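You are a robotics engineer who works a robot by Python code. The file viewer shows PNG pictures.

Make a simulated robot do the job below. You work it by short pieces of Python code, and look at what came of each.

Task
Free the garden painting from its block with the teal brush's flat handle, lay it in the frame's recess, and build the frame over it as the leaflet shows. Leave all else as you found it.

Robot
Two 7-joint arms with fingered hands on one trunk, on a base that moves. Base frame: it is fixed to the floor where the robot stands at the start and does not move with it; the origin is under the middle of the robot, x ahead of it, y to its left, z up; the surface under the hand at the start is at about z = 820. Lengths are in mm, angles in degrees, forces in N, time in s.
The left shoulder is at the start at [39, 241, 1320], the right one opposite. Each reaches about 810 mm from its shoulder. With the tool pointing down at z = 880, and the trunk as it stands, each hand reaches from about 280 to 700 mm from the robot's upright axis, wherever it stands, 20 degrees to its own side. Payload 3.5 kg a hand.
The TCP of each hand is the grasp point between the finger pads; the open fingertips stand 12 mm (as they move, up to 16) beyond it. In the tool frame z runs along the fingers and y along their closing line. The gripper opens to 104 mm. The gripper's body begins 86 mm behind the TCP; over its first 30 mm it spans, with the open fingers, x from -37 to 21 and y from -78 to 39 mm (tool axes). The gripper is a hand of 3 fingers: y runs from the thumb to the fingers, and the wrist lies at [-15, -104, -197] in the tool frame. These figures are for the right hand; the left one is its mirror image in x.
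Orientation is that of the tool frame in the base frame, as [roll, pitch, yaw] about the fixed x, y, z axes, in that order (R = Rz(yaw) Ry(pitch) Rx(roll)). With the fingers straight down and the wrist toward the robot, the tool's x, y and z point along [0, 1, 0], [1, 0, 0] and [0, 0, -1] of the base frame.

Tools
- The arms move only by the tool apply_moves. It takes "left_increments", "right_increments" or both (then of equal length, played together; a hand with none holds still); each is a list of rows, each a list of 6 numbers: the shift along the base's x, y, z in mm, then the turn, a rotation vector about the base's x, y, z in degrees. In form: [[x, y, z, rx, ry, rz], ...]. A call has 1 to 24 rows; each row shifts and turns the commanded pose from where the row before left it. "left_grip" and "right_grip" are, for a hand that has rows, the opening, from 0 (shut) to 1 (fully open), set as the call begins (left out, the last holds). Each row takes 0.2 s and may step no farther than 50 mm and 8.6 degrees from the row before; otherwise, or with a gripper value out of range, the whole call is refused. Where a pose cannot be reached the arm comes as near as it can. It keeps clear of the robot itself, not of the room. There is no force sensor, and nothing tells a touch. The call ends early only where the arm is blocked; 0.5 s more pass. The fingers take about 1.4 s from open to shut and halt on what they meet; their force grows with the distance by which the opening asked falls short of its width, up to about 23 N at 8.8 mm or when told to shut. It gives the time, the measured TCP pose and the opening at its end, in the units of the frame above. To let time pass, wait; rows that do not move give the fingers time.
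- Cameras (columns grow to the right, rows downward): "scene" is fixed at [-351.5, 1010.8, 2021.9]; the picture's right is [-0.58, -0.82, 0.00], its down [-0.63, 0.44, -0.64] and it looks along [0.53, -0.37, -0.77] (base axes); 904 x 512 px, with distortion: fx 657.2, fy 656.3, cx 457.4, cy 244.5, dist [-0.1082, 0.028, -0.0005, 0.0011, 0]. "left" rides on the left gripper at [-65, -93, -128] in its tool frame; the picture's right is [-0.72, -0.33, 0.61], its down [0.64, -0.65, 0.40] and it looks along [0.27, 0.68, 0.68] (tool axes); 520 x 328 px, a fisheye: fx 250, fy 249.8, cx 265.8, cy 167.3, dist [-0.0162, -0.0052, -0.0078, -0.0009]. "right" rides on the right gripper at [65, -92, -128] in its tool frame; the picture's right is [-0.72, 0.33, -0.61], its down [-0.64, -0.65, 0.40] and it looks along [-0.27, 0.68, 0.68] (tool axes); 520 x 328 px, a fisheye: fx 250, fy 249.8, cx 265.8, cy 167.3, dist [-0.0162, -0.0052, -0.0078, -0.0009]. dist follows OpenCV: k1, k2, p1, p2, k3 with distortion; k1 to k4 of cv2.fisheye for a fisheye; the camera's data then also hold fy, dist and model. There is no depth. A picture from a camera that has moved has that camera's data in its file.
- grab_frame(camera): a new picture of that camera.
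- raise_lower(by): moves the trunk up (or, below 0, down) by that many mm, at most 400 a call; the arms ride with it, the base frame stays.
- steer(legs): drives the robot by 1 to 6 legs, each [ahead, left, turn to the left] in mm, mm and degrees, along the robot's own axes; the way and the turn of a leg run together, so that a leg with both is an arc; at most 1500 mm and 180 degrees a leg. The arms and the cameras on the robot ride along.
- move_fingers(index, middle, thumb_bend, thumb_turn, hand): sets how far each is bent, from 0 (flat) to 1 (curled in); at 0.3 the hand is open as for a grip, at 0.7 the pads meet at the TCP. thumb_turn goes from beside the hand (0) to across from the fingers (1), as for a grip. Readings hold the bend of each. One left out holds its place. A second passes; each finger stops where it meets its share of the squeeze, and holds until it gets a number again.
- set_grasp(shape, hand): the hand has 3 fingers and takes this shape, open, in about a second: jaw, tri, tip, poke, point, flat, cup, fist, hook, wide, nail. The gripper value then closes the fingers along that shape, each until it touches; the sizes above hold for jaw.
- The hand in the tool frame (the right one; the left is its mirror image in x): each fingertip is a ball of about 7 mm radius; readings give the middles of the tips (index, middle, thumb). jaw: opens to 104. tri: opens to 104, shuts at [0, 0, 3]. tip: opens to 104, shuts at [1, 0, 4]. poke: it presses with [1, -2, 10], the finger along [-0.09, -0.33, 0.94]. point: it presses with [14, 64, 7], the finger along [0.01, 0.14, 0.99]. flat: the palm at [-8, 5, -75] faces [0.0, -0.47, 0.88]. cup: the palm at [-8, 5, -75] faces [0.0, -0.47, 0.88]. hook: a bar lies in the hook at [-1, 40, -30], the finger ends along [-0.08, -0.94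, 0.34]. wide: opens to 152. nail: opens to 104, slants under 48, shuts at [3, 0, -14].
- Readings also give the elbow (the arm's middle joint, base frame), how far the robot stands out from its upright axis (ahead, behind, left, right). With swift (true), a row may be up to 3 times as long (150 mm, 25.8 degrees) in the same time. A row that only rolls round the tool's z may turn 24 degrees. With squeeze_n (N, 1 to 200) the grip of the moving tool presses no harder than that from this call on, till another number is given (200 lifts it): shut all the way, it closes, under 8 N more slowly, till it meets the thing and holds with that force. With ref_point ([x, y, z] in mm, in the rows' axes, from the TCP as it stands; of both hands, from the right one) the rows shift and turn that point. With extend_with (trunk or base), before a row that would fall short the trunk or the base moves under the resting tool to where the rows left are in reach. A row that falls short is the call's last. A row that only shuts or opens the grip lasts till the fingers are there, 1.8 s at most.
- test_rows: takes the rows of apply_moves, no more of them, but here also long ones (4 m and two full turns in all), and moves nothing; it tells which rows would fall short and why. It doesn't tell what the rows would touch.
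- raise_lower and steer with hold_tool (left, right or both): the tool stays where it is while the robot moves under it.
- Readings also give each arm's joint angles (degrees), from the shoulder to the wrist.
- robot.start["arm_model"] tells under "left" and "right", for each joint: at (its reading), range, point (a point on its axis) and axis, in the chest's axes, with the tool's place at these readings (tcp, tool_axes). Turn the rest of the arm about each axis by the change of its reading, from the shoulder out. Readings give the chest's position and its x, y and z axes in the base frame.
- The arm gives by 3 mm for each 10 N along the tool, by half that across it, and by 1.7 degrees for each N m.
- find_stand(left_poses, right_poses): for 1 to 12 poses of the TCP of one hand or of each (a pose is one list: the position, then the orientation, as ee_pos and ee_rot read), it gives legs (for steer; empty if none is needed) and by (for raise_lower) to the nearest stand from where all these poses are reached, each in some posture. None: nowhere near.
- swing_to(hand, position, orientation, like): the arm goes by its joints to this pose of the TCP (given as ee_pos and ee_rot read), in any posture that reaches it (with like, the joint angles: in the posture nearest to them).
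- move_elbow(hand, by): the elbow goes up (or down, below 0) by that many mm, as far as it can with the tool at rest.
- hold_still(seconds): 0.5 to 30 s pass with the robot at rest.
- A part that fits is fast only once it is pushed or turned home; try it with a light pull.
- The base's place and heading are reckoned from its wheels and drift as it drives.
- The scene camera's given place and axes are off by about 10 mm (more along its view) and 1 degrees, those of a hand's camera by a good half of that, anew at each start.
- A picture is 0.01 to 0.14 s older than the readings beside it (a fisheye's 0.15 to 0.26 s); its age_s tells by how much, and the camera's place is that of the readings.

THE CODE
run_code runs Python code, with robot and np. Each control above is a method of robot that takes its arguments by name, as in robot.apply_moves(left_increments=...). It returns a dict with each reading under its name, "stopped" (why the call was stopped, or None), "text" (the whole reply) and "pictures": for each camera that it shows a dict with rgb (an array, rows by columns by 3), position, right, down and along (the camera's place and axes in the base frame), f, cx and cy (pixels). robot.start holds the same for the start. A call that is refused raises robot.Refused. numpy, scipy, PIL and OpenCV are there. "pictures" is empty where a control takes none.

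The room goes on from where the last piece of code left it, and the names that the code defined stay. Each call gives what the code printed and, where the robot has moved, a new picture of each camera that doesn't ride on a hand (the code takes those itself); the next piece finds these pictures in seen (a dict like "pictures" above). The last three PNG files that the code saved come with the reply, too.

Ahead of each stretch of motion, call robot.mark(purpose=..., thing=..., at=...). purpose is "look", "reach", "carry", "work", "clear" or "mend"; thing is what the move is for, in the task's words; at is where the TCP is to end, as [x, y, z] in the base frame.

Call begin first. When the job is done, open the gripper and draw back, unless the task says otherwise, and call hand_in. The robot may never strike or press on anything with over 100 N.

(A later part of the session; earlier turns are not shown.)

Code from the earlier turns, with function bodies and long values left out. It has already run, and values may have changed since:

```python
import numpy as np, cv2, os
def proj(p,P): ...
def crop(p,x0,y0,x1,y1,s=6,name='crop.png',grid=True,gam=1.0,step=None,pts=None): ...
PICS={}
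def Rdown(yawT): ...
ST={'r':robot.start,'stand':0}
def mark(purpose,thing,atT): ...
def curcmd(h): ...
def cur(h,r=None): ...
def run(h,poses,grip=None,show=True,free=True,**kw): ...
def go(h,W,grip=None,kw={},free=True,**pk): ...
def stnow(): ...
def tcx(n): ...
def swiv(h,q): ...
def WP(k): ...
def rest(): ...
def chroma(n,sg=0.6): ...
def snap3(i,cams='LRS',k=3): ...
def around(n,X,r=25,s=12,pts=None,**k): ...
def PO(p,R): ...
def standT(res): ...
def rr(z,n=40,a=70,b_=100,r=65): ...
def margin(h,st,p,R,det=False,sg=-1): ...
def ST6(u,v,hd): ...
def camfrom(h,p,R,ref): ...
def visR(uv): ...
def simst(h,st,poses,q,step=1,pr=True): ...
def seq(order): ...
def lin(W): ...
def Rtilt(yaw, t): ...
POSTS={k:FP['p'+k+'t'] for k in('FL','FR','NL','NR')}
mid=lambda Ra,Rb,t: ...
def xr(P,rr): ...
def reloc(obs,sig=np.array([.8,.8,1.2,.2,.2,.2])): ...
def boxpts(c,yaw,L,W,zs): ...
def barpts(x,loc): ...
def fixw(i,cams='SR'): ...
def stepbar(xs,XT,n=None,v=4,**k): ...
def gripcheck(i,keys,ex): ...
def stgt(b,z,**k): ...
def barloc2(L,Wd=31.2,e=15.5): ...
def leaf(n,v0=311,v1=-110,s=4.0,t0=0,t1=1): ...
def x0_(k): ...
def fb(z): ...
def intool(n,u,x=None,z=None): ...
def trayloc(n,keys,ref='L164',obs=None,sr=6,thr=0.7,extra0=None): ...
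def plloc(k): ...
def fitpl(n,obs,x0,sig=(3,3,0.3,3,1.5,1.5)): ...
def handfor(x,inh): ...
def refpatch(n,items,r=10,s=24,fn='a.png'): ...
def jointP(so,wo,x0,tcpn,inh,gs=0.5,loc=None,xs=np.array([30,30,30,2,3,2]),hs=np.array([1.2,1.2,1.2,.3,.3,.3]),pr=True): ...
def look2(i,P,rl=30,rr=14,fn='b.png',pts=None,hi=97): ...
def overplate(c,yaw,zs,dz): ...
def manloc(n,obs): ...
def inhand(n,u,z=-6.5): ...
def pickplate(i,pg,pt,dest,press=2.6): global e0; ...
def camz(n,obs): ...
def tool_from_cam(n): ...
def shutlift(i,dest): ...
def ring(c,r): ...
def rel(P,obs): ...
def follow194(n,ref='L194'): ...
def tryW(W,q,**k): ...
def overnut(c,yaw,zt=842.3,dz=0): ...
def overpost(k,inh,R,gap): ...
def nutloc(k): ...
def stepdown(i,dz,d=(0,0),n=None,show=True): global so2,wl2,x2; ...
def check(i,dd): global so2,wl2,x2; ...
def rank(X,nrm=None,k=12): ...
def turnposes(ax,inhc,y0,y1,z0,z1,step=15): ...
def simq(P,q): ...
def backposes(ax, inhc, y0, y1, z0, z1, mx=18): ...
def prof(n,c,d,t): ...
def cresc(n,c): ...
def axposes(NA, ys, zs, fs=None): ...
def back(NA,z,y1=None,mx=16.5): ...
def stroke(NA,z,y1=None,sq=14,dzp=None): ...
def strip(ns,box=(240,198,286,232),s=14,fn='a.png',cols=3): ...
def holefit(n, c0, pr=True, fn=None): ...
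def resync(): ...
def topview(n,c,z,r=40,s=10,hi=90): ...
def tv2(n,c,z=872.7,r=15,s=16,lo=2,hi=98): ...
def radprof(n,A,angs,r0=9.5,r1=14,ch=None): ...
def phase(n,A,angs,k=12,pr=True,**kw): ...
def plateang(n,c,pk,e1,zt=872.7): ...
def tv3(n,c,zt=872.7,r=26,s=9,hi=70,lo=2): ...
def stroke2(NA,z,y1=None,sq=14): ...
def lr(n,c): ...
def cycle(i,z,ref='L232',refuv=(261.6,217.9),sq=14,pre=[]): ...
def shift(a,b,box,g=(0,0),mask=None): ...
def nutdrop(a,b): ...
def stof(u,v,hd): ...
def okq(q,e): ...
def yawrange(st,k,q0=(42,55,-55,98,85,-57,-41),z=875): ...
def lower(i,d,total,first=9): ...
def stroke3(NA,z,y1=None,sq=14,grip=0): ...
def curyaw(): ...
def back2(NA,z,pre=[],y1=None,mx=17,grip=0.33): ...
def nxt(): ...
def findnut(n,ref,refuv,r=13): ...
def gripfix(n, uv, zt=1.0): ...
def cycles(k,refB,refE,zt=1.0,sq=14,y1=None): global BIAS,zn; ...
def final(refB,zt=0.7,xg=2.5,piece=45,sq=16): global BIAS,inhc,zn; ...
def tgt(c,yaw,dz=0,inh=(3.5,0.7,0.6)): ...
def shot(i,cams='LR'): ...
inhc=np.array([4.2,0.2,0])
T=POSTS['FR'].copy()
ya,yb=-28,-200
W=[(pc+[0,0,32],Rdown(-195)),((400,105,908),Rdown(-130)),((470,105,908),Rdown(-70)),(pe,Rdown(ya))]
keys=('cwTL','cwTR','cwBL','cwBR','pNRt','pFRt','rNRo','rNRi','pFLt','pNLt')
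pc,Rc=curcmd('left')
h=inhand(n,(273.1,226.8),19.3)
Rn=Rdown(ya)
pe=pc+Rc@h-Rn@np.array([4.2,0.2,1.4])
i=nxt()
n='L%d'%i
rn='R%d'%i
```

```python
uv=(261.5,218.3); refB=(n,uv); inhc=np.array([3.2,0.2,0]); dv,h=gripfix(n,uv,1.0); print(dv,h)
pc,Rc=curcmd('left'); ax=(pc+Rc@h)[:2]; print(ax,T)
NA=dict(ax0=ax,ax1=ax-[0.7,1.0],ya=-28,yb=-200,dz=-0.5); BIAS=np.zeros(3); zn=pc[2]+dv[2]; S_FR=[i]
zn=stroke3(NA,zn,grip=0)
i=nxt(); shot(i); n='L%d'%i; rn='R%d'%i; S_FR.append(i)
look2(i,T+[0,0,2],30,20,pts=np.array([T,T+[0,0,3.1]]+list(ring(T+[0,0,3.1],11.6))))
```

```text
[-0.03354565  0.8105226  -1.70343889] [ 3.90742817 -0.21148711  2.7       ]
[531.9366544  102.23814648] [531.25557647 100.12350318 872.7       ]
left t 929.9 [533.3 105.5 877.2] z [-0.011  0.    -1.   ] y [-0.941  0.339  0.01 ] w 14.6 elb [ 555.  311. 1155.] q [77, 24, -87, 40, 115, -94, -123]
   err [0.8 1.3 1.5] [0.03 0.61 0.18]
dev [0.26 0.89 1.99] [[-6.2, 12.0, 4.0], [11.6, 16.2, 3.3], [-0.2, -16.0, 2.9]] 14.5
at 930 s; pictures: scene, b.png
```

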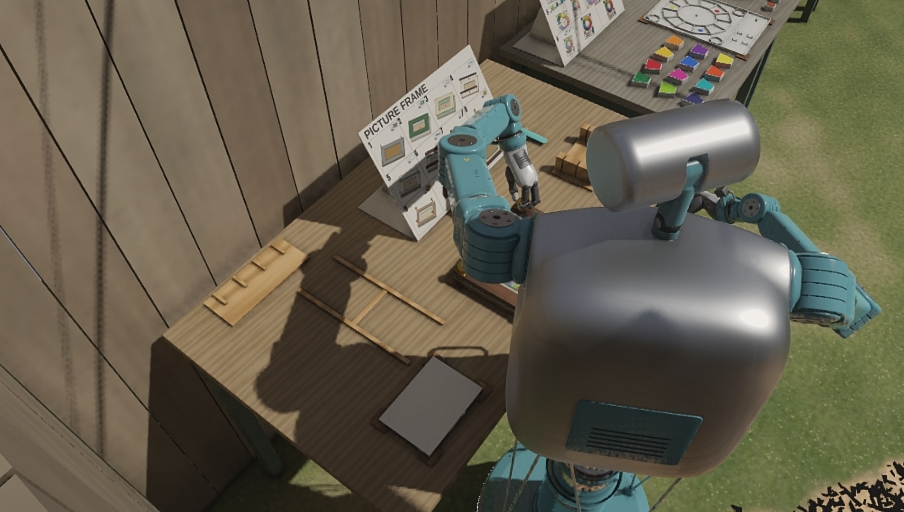

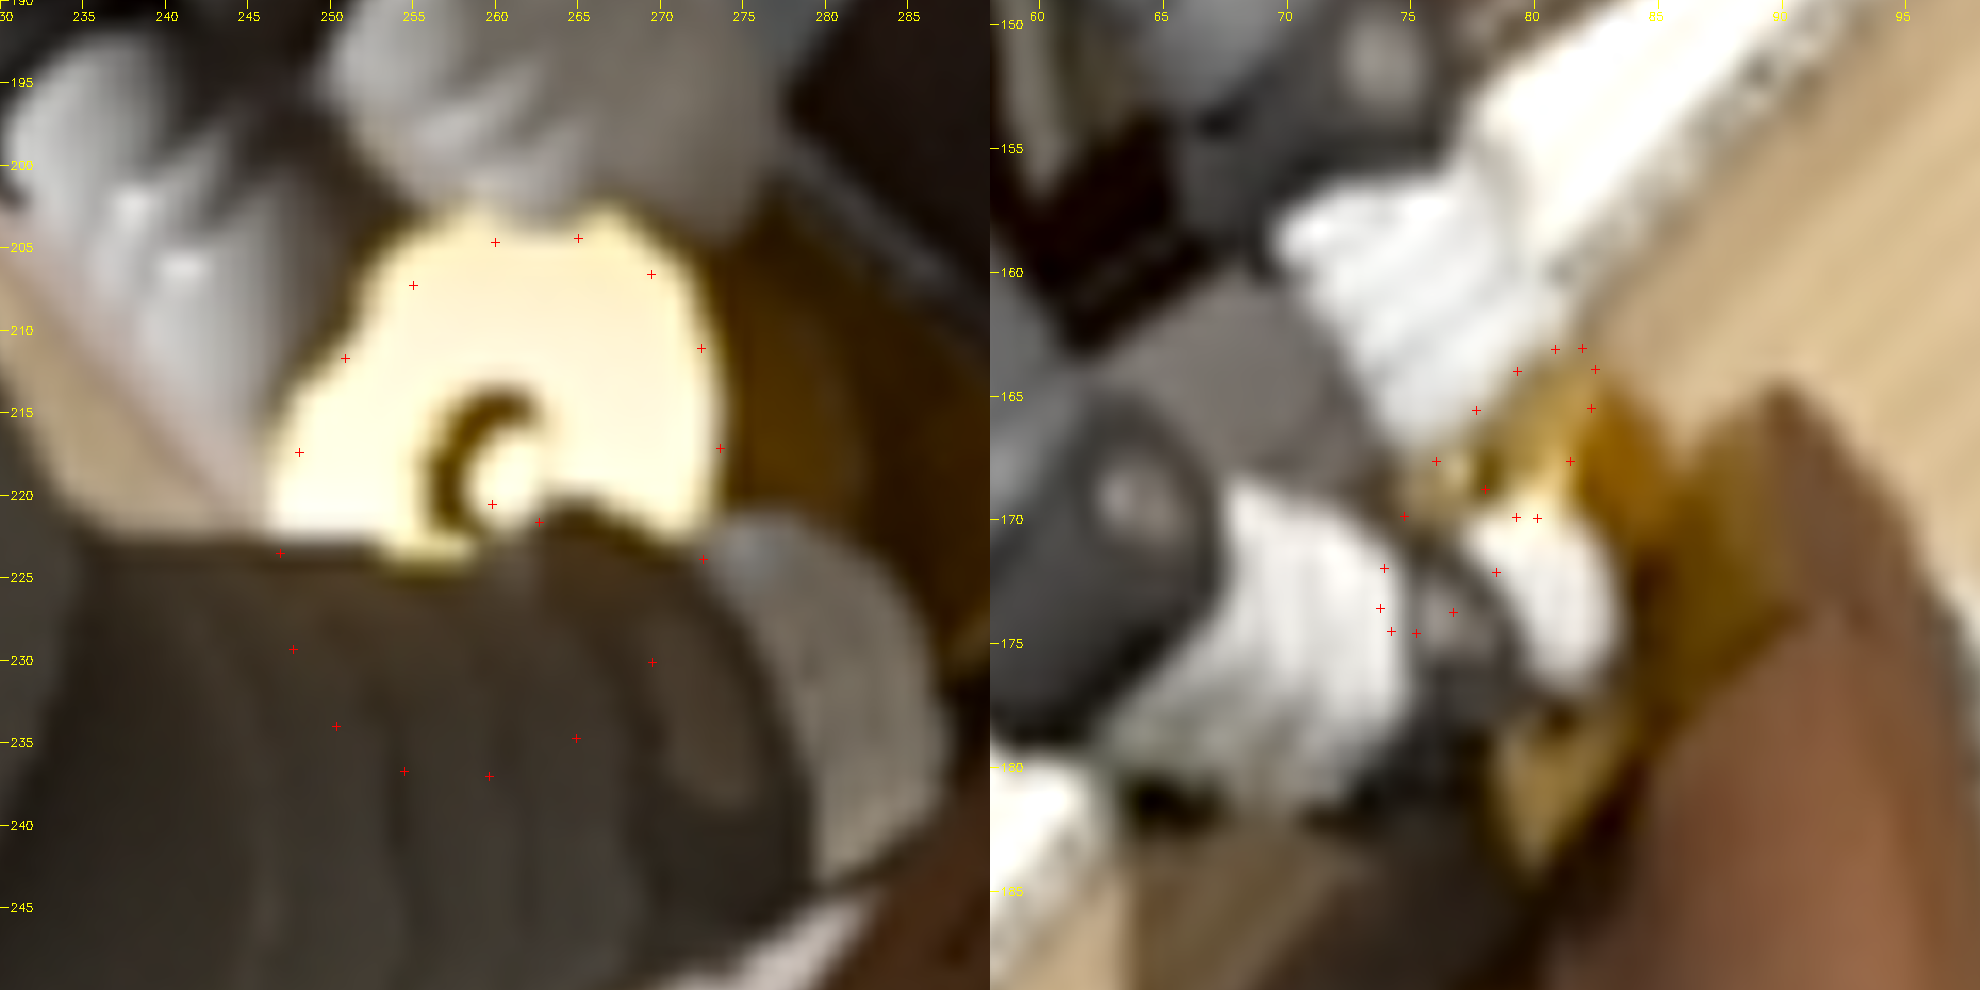

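```python
refE=(n,(259.5,218.4)); NA['dz']=0.8; NA['ax1']=NA['ax1']-[0.3,0.5]
back2(NA,zn,pre=[np.array([0,0,1.5])]); i=nxt(); shot(i); S_FR.append(i); i1=i
out=cycles(3,refB,refE,zt=1.2); S_FR+=out
strip(['L%d'%k for k in out],box=(236,196,296,240),s=11,fn='a.png',cols=3)
strip(['R%d'%k for k in [316,i1]+out[1::2]],box=(62,153,98,189),s=16,fn='b.png',cols=3)
```

```text
left t 933.5 [529.9  99.2 877.9] z [-0.005 -0.002 -1.   ] y [ 0.884 -0.468 -0.004] w 34.5 elb [ 595.  396. 1108.] q [62, 39, -78, 104, 26, -92, 100]
   err [-0.4 -0.3  1.7] [-0.11  0.3   0.1 ]
dev [-0.21 -0.05  1.53] [[-6.3, 25.4, 4.1], [10.7, 24.0, 4.0], [0.0, -25.3, 1.7]] 34.5
L318 grip (262.0, 216.25) 0.88 [2.1 0.4 1.5] fix [-0.3 -1.1 -0.3]
left t 939.9 [532.2 104.4 876.4] z [-0.005  0.002 -1.   ] y [-0.941  0.338  0.005] w 16.4 elb [ 554.  314. 1153.] q [77, 24, -86, 40, 114, -94, -122]
   err [0.2 1.3 0.2] [0.14 0.27 0.22]
dev [0.53 1.15 0.32] [[-6.5, 12.9, 3.3], [10.5, 13.6, 3.6], [-1.3, -17.4, 3.7]] 16.5
L319 end (261.75, 219.0) 0.98
left t 943.6 [530.1  99.7 876.4] z [ 0.001 -0.004 -1.   ] y [ 0.882 -0.47   0.003] w 33.5 elb [ 589.  403. 1101.] q [60, 39, -76, 104, 25, -93, 99]
   err [0.1 0.8 1. ] [-0.24 -0.06 -0.06]
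dev [0.81 0.23 0.71] [[-5.7, 23.7, 4.4], [10.6, 24.6, 4.0], [0.5, -26.0, 2.7]] 33.5
L320 grip (261.25, 216.75) 0.84 [2.9 0.2 1.7] fix [-0.1 -0.2 -0.5]
left t 949.6 [533.5 103.  875.8] z [-0.001 -0.007 -1.   ] y [-0.941  0.338 -0.002] w 17.4 elb [ 555.  315. 1148.] q [76, 24, -84, 40, 112, -94, -122]
   err [1.5 0.1 0.6] [-0.43  0.05  0.23]
dev [1.99 0.19 0.74] [[-5.6, 14.8, 3.0], [12.3, 13.8, 4.1], [-1.6, -15.7, 2.9]] 17.4
L321 end (260.75, 217.25) 0.86
left t 953.2 [529.9 100.2 875.6] z [ 0.002  0.003 -1.   ] y [ 0.887 -0.463 -0.   ] w 35.1 elb [ 588.  397. 1093.] q [58, 38, -73, 104, 23, -94, 97]
   err [-0.1  1.5  1.2] [ 0.2  -0.1   0.45]
dev [0.03 1.42 1.35] [[-5.8, 24.1, 4.1], [11.5, 24.2, 4.1], [-0.4, -25.4, 3.1]] 35.1
L322 grip (260.25, 216.0) 0.73 [ 2.5  0.5 -0.3] fix [-0.  -0.8  1.5]
left t 958.5 [532.1 104.1 877.3] z [-0.011 -0.003 -1.   ] y [-0.94   0.34   0.009] w 15.9 elb [ 553.  319. 1144.] q [75, 24, -80, 40, 109, -96, -122]
   err [0.2 1.7 1. ] [-0.15  0.62  0.14]
dev [0.32 2.08 1.02] [[-7.3, 12.8, 4.4], [11.3, 13.2, 3.1], [-2.5, -16.7, 2.0]] 15.9
L323 end (262.0, 219.5) 0.96
left t 962.3 [529.4  98.6 877.1] z [-0.    -0.004 -1.   ] y [ 0.885 -0.465  0.002] w 35.2 elb [ 579.  406. 1081.] q [55, 37, -69, 104, 21, -95, 94]
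   err [-0.6  0.4  1.6] [-0.24  0.01  0.27]
dev [-0.78  0.61  1.3 ] [[-6.5, 24.4, 3.8], [10.9, 23.8, 4.2], [-0.2, -25.0, 2.5]] 35.2
at 963 s; pictures: scene, a.png, b.png
```

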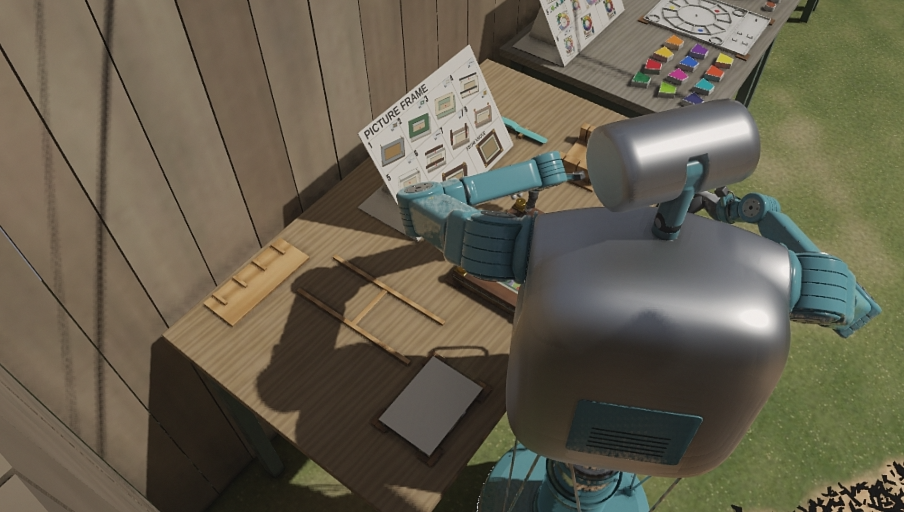

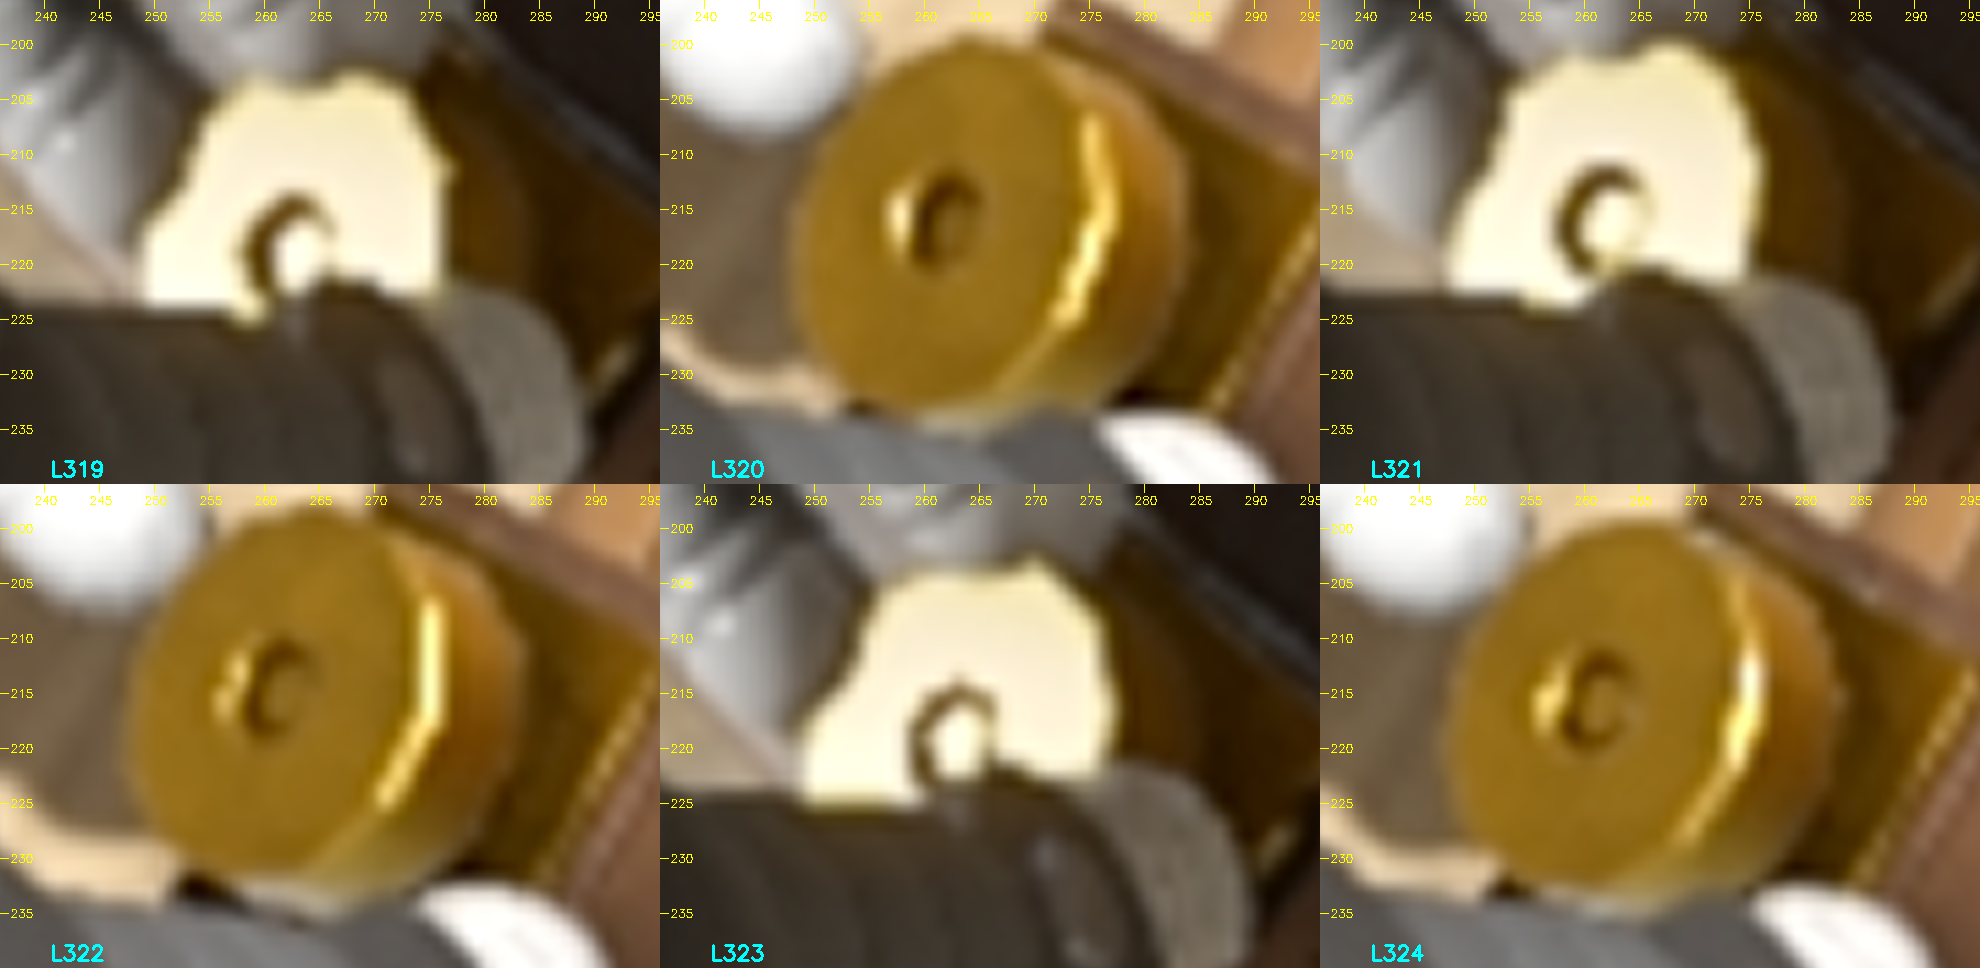

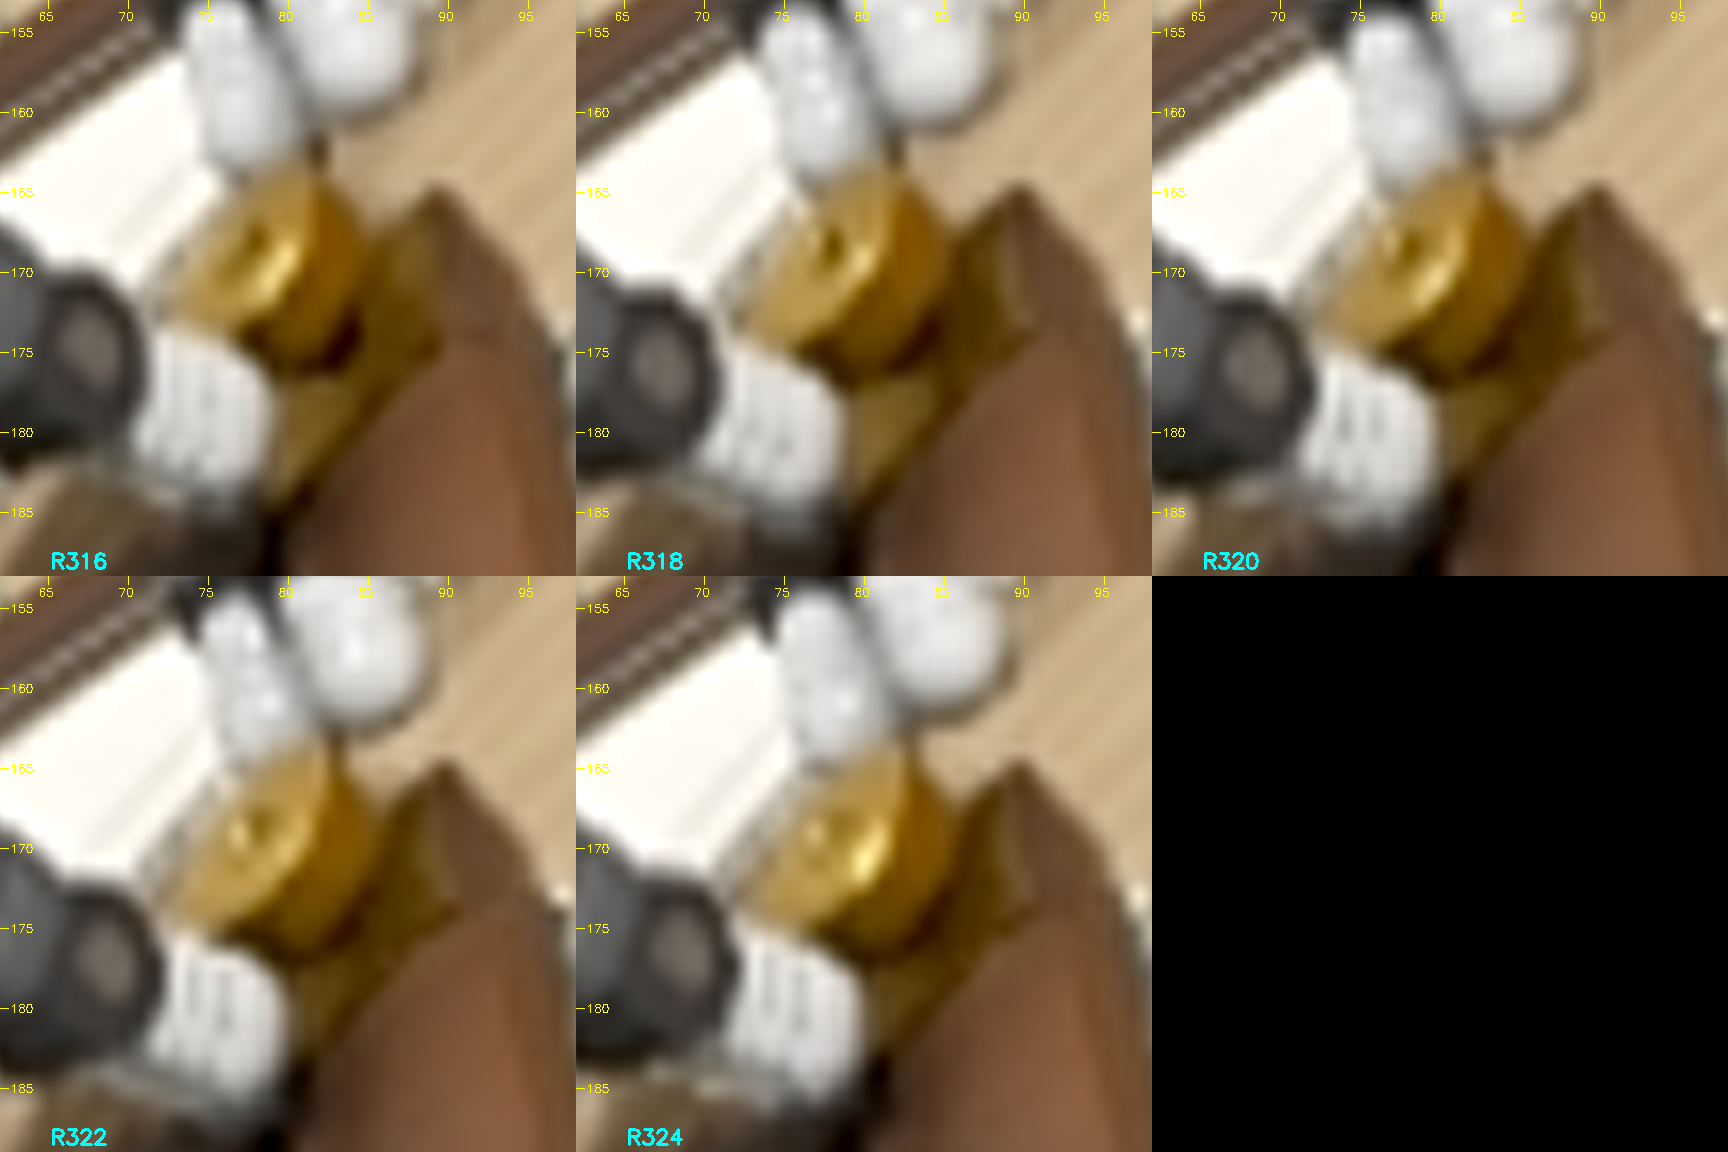

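```python
refB=('L324',(260.8,215.8)); refE=('L323',(262.6,218.8)); NA['dz']=0.5; NA['ax1']=NA['ax1']+[0.2,0.6]
out=cycles(3,refB,refE,zt=1.2); S_FR+=out
strip(['L%d'%k for k in out],box=(236,196,296,240),s=11,fn='a.png',cols=3)
strip(['R%d'%k for k in out[1::2]],box=(62,153,98,189),s=16,fn='b.png',cols=3)
```

```text
L324 grip (260.75, 215.75) 1.0 [2.8 0.3 0.5] fix [-0.1 -0.4  0.7]
left t 968.2 [534.7 105.1 876.3] z [-0.003 -0.004 -1.   ] y [-0.942  0.335  0.002] w 17.7 elb [ 556.  320. 1144.] q [74, 24, -78, 41, 107, -96, -122]
   err [2.6 2.3 0.2] [-0.23  0.19  0.44]
dev [2.81 2.58 0.02] [[-7.0, 13.1, 2.5], [11.4, 16.3, 3.4], [0.2, -14.8, 1.4]] 17.7
L325 end (259.75, 217.5) 0.97
left t 972.0 [530.9  99.2 876. ] z [-0.001 -0.003 -1.   ] y [ 0.888 -0.461  0.   ] w 35.6 elb [ 579.  407. 1080.] q [54, 37, -68, 104, 20, -96, 94]
   err [1.  1.2 0.4] [-0.15  0.07  0.56]
dev [ 0.9  1.6 -0.3] [[-6.6, 24.3, 3.5], [10.5, 24.3, 3.7], [0.0, -25.5, 3.1]] 35.6
L326 grip (262.0, 216.0) 0.9 [2.  0.5 0.9] fix [-0.3 -1.2  0.3]
left t 977.9 [533.6 104.4 876.8] z [-0.003 -0.005 -1.   ] y [-0.943  0.333  0.001] w 17.4 elb [ 552.  318. 1144.] q [74, 24, -77, 41, 106, -96, -121]
   err [1.7 2.3 0.8] [-0.3   0.15  0.57]
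dev [1.75 2.12 0.94] [[-7.1, 13.2, 3.9], [11.0, 15.5, 4.1], [-1.0, -16.7, 2.2]] 17.4
L327 end (262.0, 217.75) 0.95
left t 981.7 [529.6  98.8 876.4] z [ 0.001 -0.009 -1.   ] y [ 0.888 -0.46   0.005] w 34.0 elb [ 573.  409. 1073.] q [52, 36, -66, 104, 19, -96, 93]
   err [-0.2  1.5  0.9] [-0.51 -0.07  0.58]
dev [0.05 1.09 1.34] [[-6.3, 23.5, 3.9], [10.7, 23.8, 3.8], [-0.1, -25.1, 3.0]] 34.0
L328 grip (261.75, 216.5) 0.87 [2.4 0.3 1.6] fix [-0.3 -0.8 -0.4]
left t 988.1 [532.6 105.5 876.1] z [-0.012  0.001 -1.   ] y [-0.942  0.336  0.012] w 15.6 elb [ 552.  317. 1141.] q [74, 24, -76, 40, 106, -97, -122]
   err [0.8 3.9 1. ] [0.04 0.69 0.35]
dev [0.85 4.18 0.82] [[-6.0, 11.3, 4.0], [11.2, 14.5, 2.4], [-1.4, -16.9, 2.7]] 15.6
L329 end (261.25, 218.75) 0.92
left t 991.8 [529.7  98.3 875.5] z [-0.001 -0.006 -1.   ] y [ 0.888 -0.461  0.002] w 34.9 elb [ 572.  410. 1066.] q [51, 36, -64, 104, 18, -96, 91]
   err [0.1 1.5 0.9] [-0.34  0.03  0.57]
dev [-0.28  1.53  0.62] [[-5.9, 24.3, 3.4], [10.4, 24.2, 4.3], [-0.1, -25.6, 3.3]] 34.9
at 992 s; pictures: scene, a.png, b.png
```

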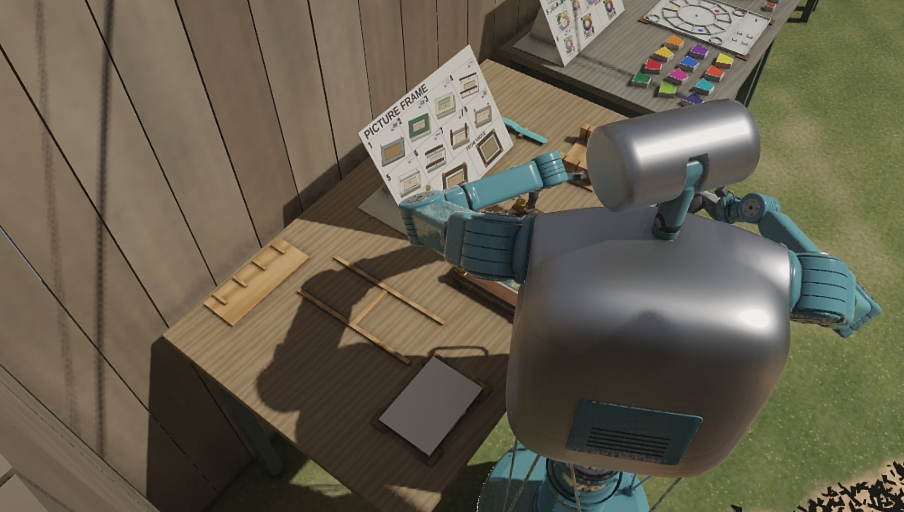

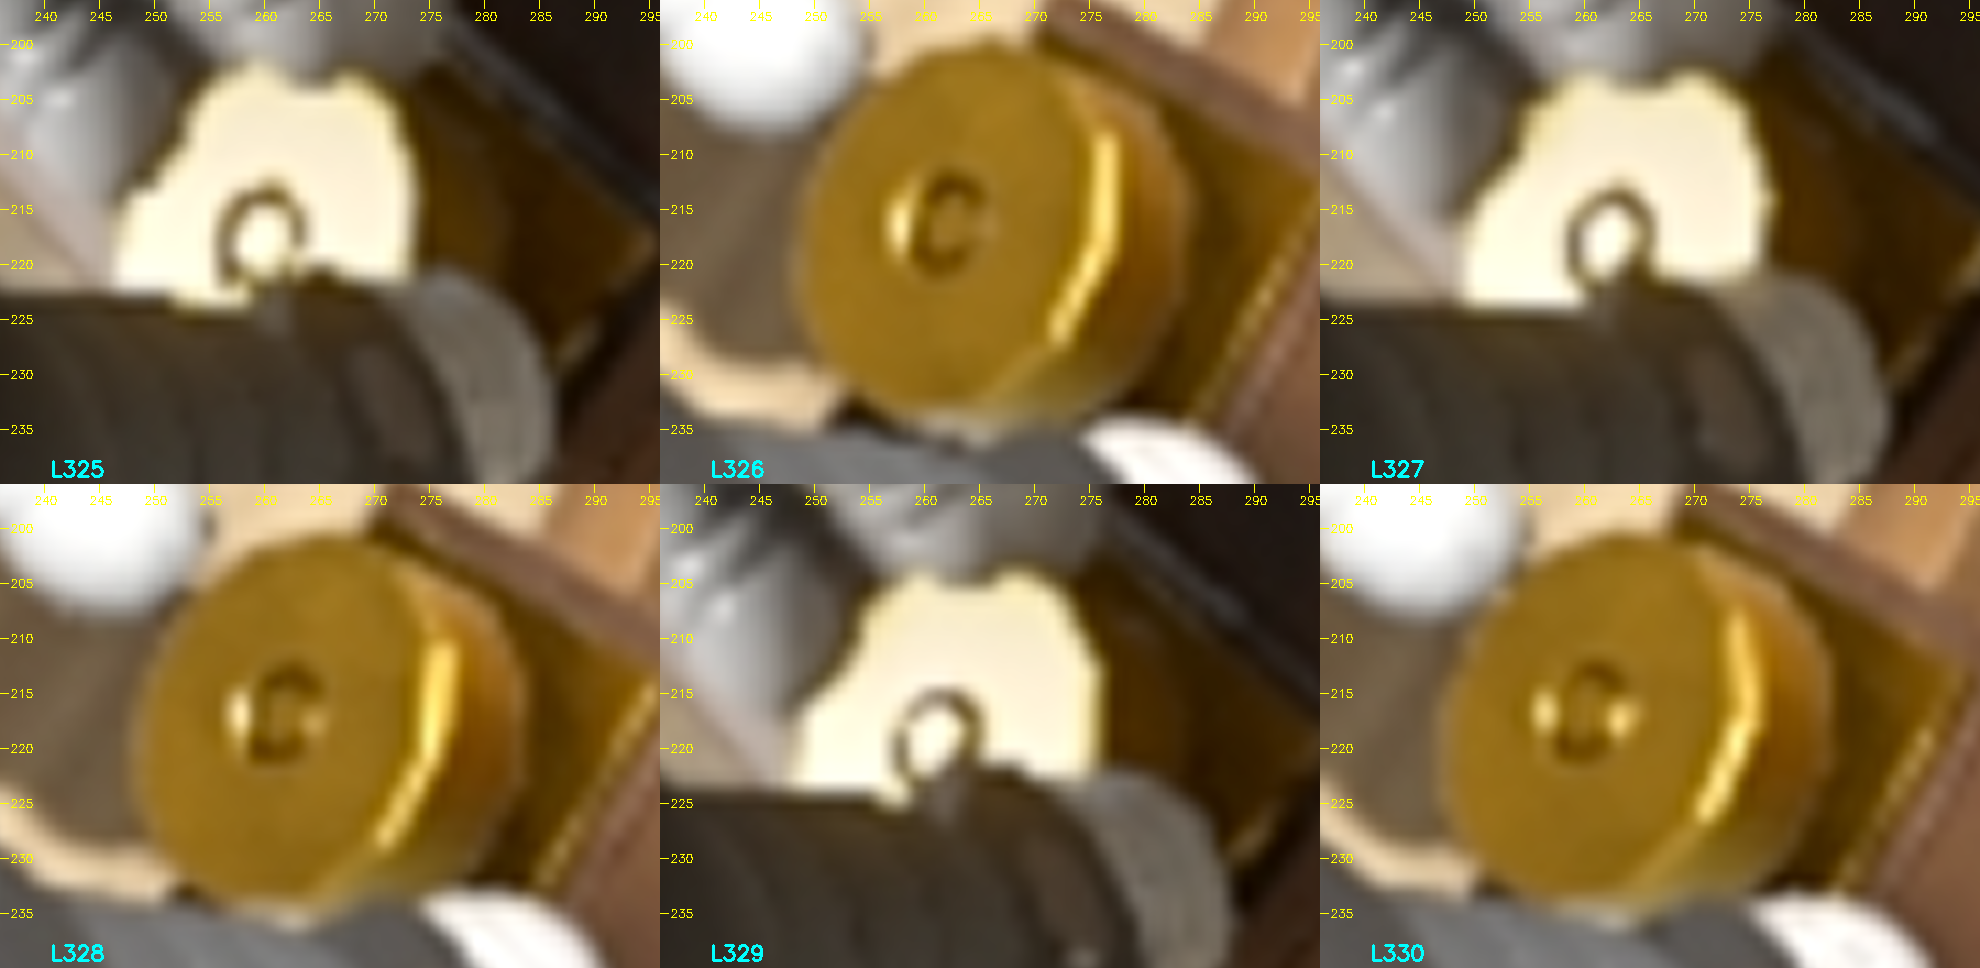

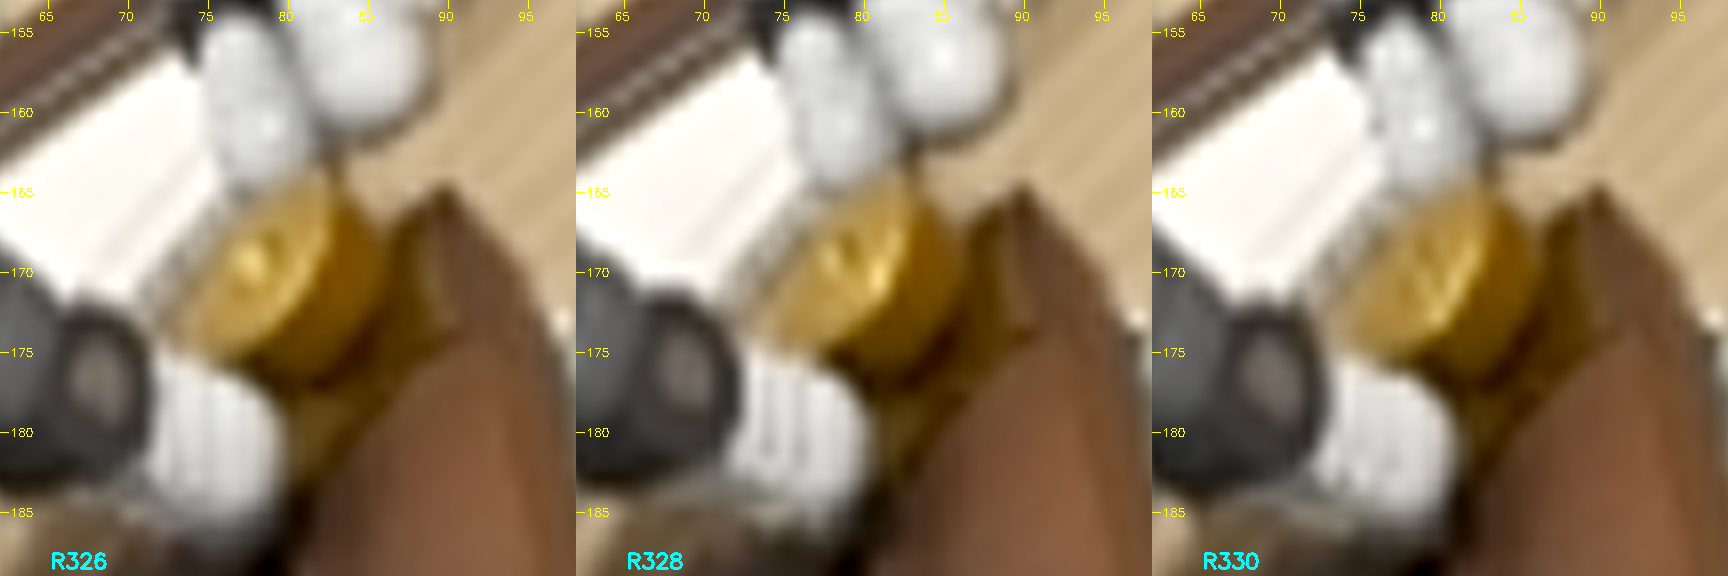

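```python
refB=('L330',(260.1,216.8)); refE=('L329',(261.3,218.8))
out=cycles(1,refB,refE,zt=1.2); S_FR+=out
o2=final(refB,zt=1.0,piece=58); S_FR+=o2
strip(['L%d'%k for k in out+o2],box=(236,196,296,240),s=11,fn='a.png',cols=3)
```

```text
L330 grip (260.0, 216.75) 1.0 [2.7 0.4 0.9] fix [-0.1 -0.5  0.3]
left t 997.9 [533.4 105.6 874.1] z [-0.004 -0.001 -1.   ] y [-0.943  0.334  0.004] w 16.9 elb [ 553.  316. 1140.] q [73, 24, -75, 40, 104, -97, -121]
   err [ 1.6  4.3 -0.8] [-0.04  0.25  0.48]
dev [ 1.96  4.34 -0.68] [[-6.1, 12.7, 3.4], [11.1, 16.3, 3.8], [-0.9, -15.0, 3.5]] 16.9
L331 end (259.75, 216.75) 0.94
left t 1001.6 [529.8  97.9 875.3] z [-0.    -0.003 -1.   ] y [ 0.888 -0.46   0.001] w 35.5 elb [ 571.  408. 1068.] q [52, 36, -65, 103, 18, -96, 92]
   err [0.2 1.4 0.9] [-0.18  0.03  0.59]
dev [0.01 1.66 0.64] [[-5.6, 24.7, 3.4], [10.4, 23.8, 4.1], [0.4, -25.3, 3.1]] 35.5
L332 grip (260.25, 216.75) 0.88 [3.1 0.3 0.8] fix [ 0.  -0.2  0.2]
left t 1004.9 [527.8 101.  875.4] z [-0.005 -0.003 -1.   ] y [ 0.078 -0.997  0.003] w 18.5 elb [ 621.  471. 1118.] q [56, 53, -71, 105, 43, -51, 37]
   err [-0.7  2.1  0.7] [-0.19  0.28  0.45]
    -86 [[-6.2, 13.5, 3.4], [10.7, 16.6, 3.3], [-1.8, -15.2, 2.0]] 18.5
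left t 1006.8 [528.6 105.4 875.5] z [-0.006  0.002 -1.   ] y [-0.803 -0.595  0.004] w 17.8 elb [ 614.  427. 1132.] q [64, 47, -73, 79, 104, -58, -62]
   err [-0.8  4.7  0.8] [0.09 0.35 0.54]
    -144 [[-6.7, 12.5, 3.0], [10.7, 16.6, 3.3], [-0.7, -14.9, 3.4]] 17.8
left t 1008.6 [533.6 105.5 876.1] z [-0.002  0.005 -1.   ] y [-0.944  0.33   0.004] w 18.4 elb [ 552.  317. 1140.] q [73, 24, -75, 40, 104, -98, -121]
   err [2.1 5.  1.5] [0.28 0.12 0.71]
    -200 [[-5.7, 13.1, 4.3], [10.7, 16.6, 3.3], [-1.1, -14.2, 2.3]] 18.4
at 1009 s; pictures: scene, a.png
```

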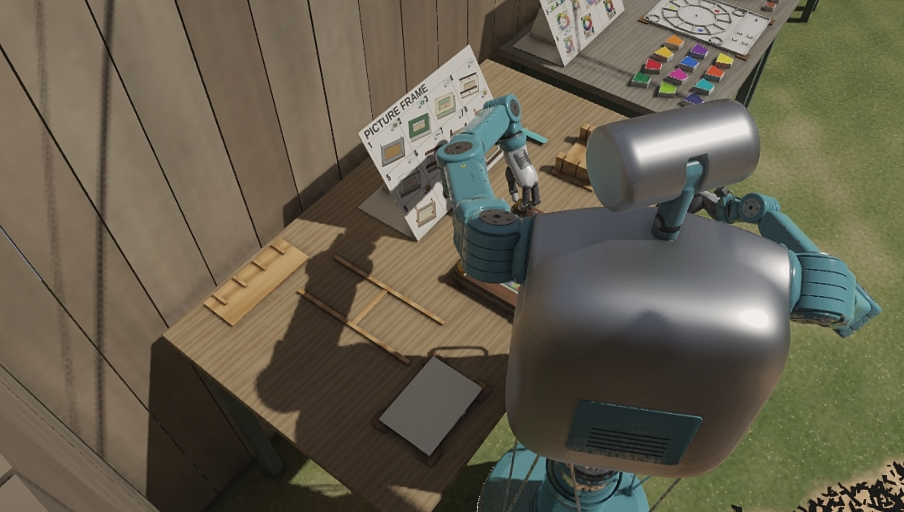

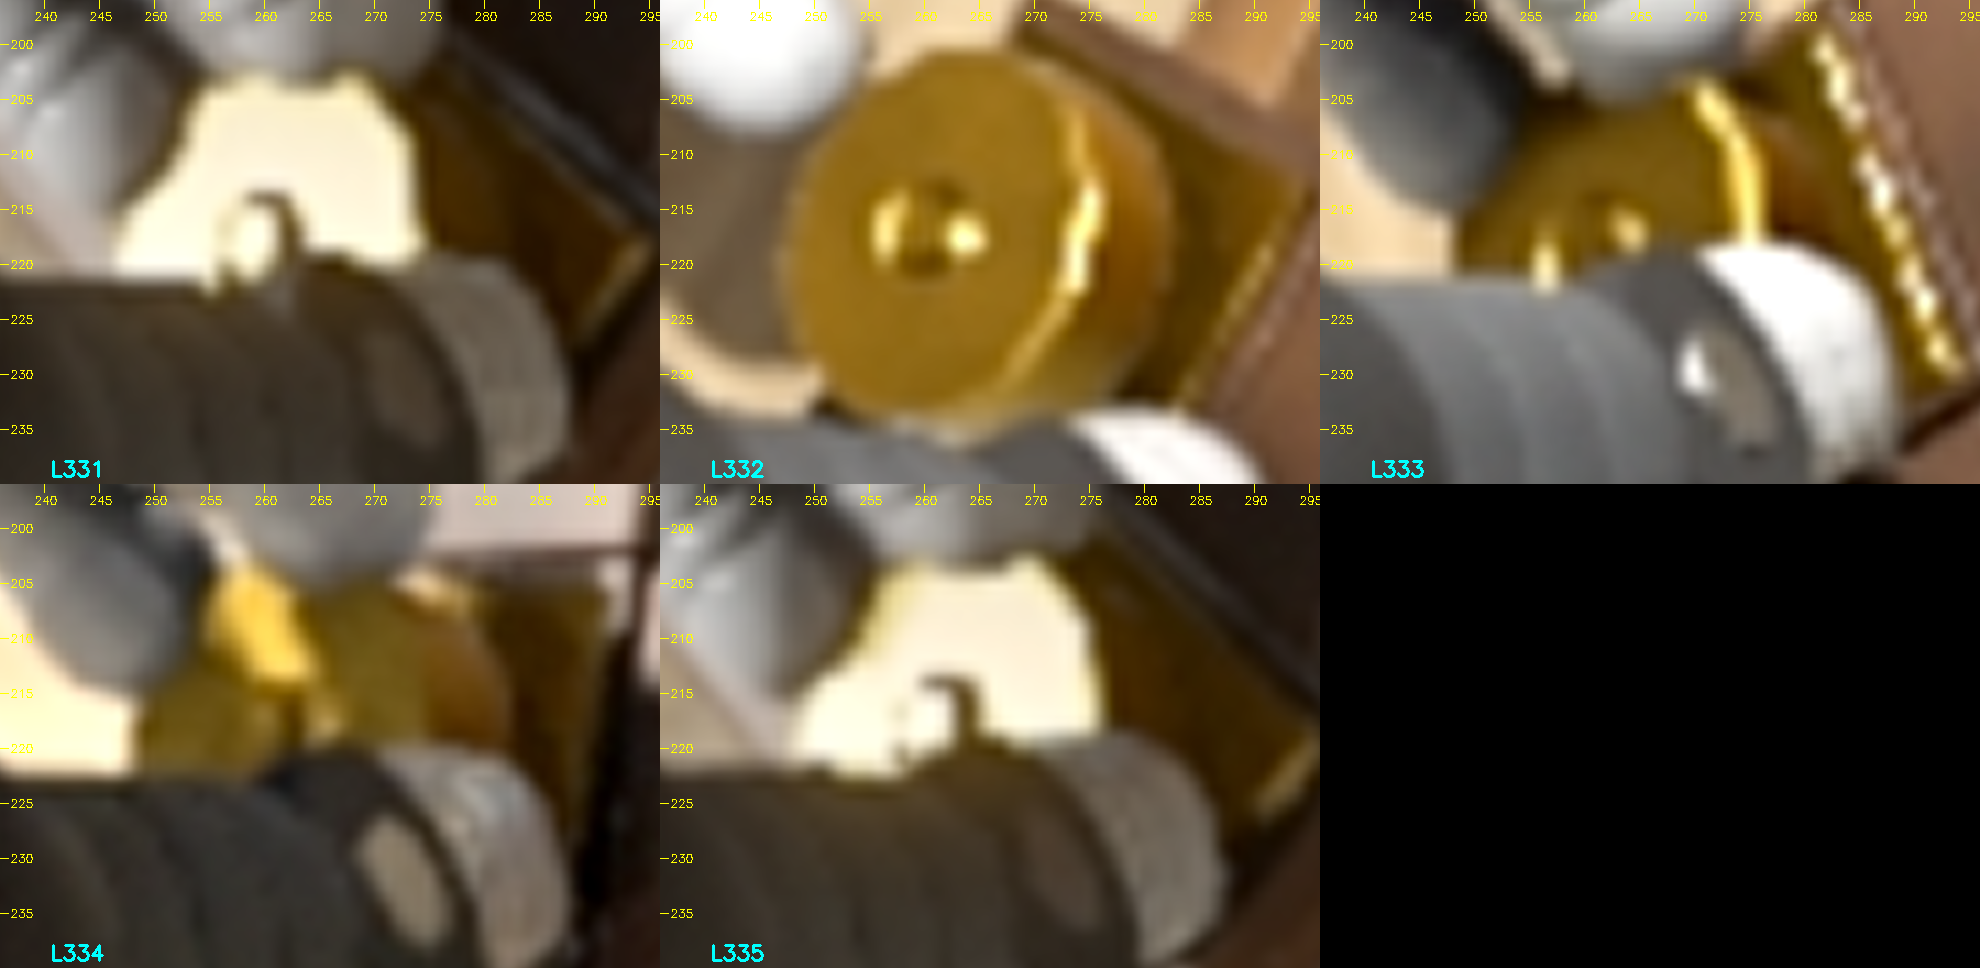

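```python
NA['ax1']=NA['ax1']+[0.6,3.0]; inhc=np.array([2.5,0.2,0])
back2(NA,zn,pre=[np.array([0.5,1.8,0.3]),np.array([0.7,3.0,0.8])]); i=nxt(); shot(i); S_FR.append(i); i1=i
refB=('L332',(260.25,216.75))
o2=final(refB,zt=1.0,piece=43); S_FR+=o2
strip(['L%d'%k for k in [i1]+o2],box=(236,196,296,240),s=11,fn='a.png',cols=3)
```

```text
left t 1012.1 [529.5  98.8 874.8] z [ 0.001 -0.003 -1.   ] y [ 0.887 -0.461  0.003] w 34.7 elb [ 577.  408. 1072.] q [52, 36, -66, 104, 19, -96, 92]
   err [-0.4  1.7  0.7] [-0.2  -0.07  0.54]
dev [-0.77  1.76  0.7 ] [[-6.3, 23.9, 3.5], [11.1, 24.5, 3.5], [-0.4, -24.3, 2.7]] 34.7
L336 grip (261.5, 216.5) 0.97 [2.4 0.2 0.6] fix [-0.  -0.1  0.4]
left t 1015.1 [526.7  98.9 880.2] z [-0.    -0.009 -1.   ] y [ 0.328 -0.944  0.008] w 15.8 elb [ 617.  460. 1108.] q [55, 50, -70, 108, 32, -62, 56]
   err [-2.1 -0.2  5.7] [-0.49  0.02  0.18]
    -71 [[-5.5, 8.9, 2.5], [10.5, 13.5, 3.7], [-3.5, -10.9, 0.2]] 15.8
GIVES
at 1015 s; pictures: scene, a.png
```

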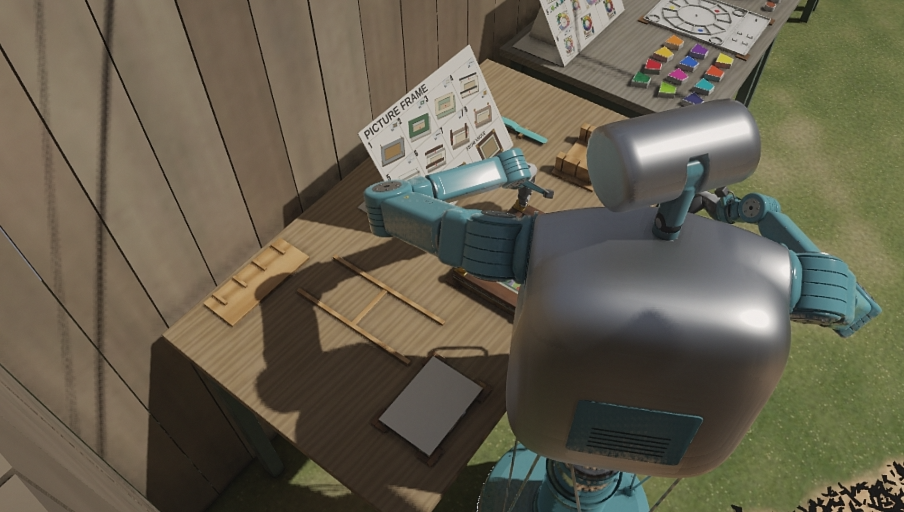

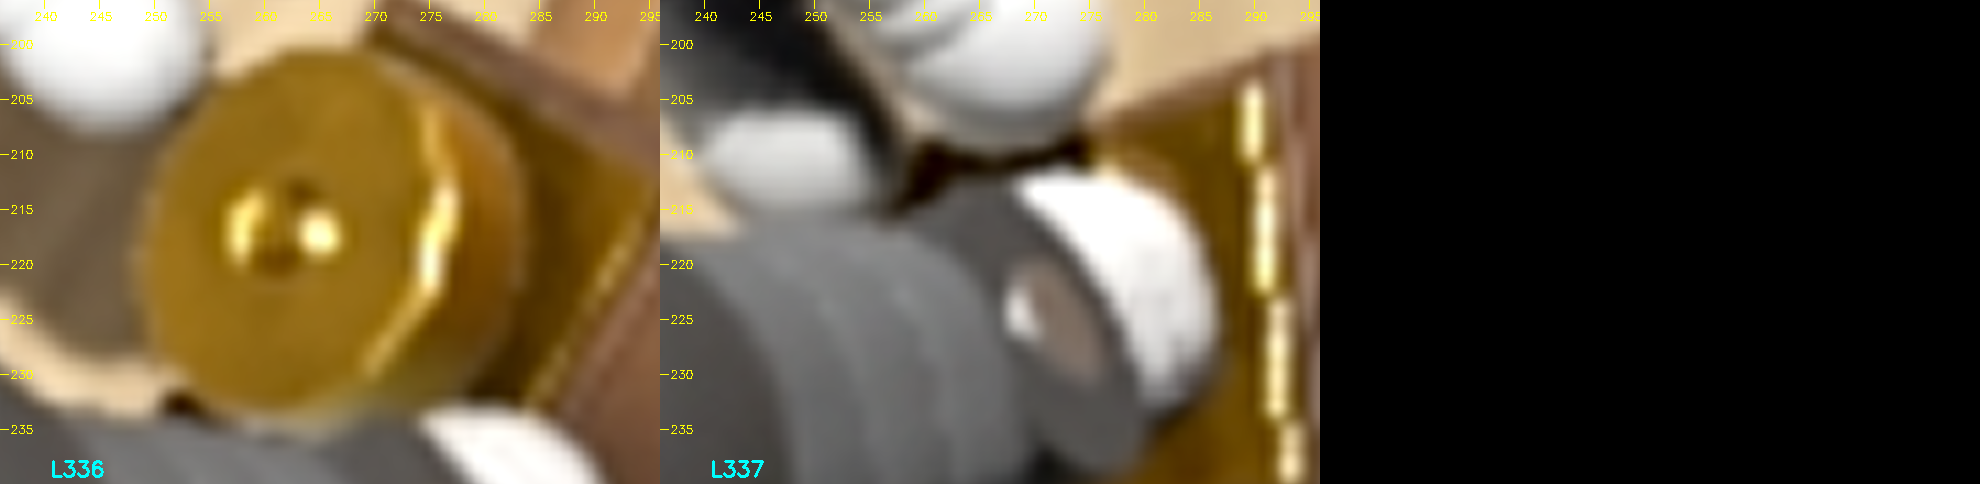

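```python
print(BIAS,zn,NA)
mark('mend','nut',curcmd('left')[0])
pc,Rc=curcmd('left')
pe,Re=axposes(NA,[-28],[zn])[0]; pe=pe-BIAS+[0.8,1.2,-1.5]
run('left',[(pc+[0,0,3],Rc),(pc+[0,0,3],Rc),(pc+[0,0,3],Rc),(pc*0.7+pe*0.3+[0,0,2],Rdown(-62)),(pc*0.5+pe*0.5+[0,0,1],Rdown(-48)),(pe+[0,0,0.5],Rdown(-35)),(pe,Re)],grip=0.33,free=False)
i=nxt(); shot(i); n='L%d'%i; rn='R%d'%i; S_FR.append(i)
look2(i,T+[0,0,-1],30,20,pts=np.array([T,T+[0,0,-1.3]]+list(ring(T+[0,0,-1.3],11.6))))
strip(['L330','L332','L336',n],box=(236,196,296,240),s=14,fn='a.png',cols=2)
```

```text
[ 0.678391    3.12112585 -2.20900387] 872.228939540937 {'ax0': array([531.9366544 , 102.23814648]), 'ax1': array([531.7366544 , 104.33814648]), 'ya': -28, 'yb': -200, 'dz': 0.5}
left t 1017.0 [529.5 100.2 875. ] z [ 0.    -0.004 -1.   ] y [ 0.887 -0.463  0.002] w 33.7 elb [ 576.  408. 1072.] q [52, 36, -66, 104, 19, -96, 92]
   err [-1.2  2.   2.1] [-0.23 -0.01  0.44]
dev [-1.37  1.91  1.85] [[-5.5, 25.2, 4.4], [10.9, 24.4, 3.3], [0.0, -26.5, 3.2]] 33.7
at 1017 s; pictures: scene, b.png, a.png
```

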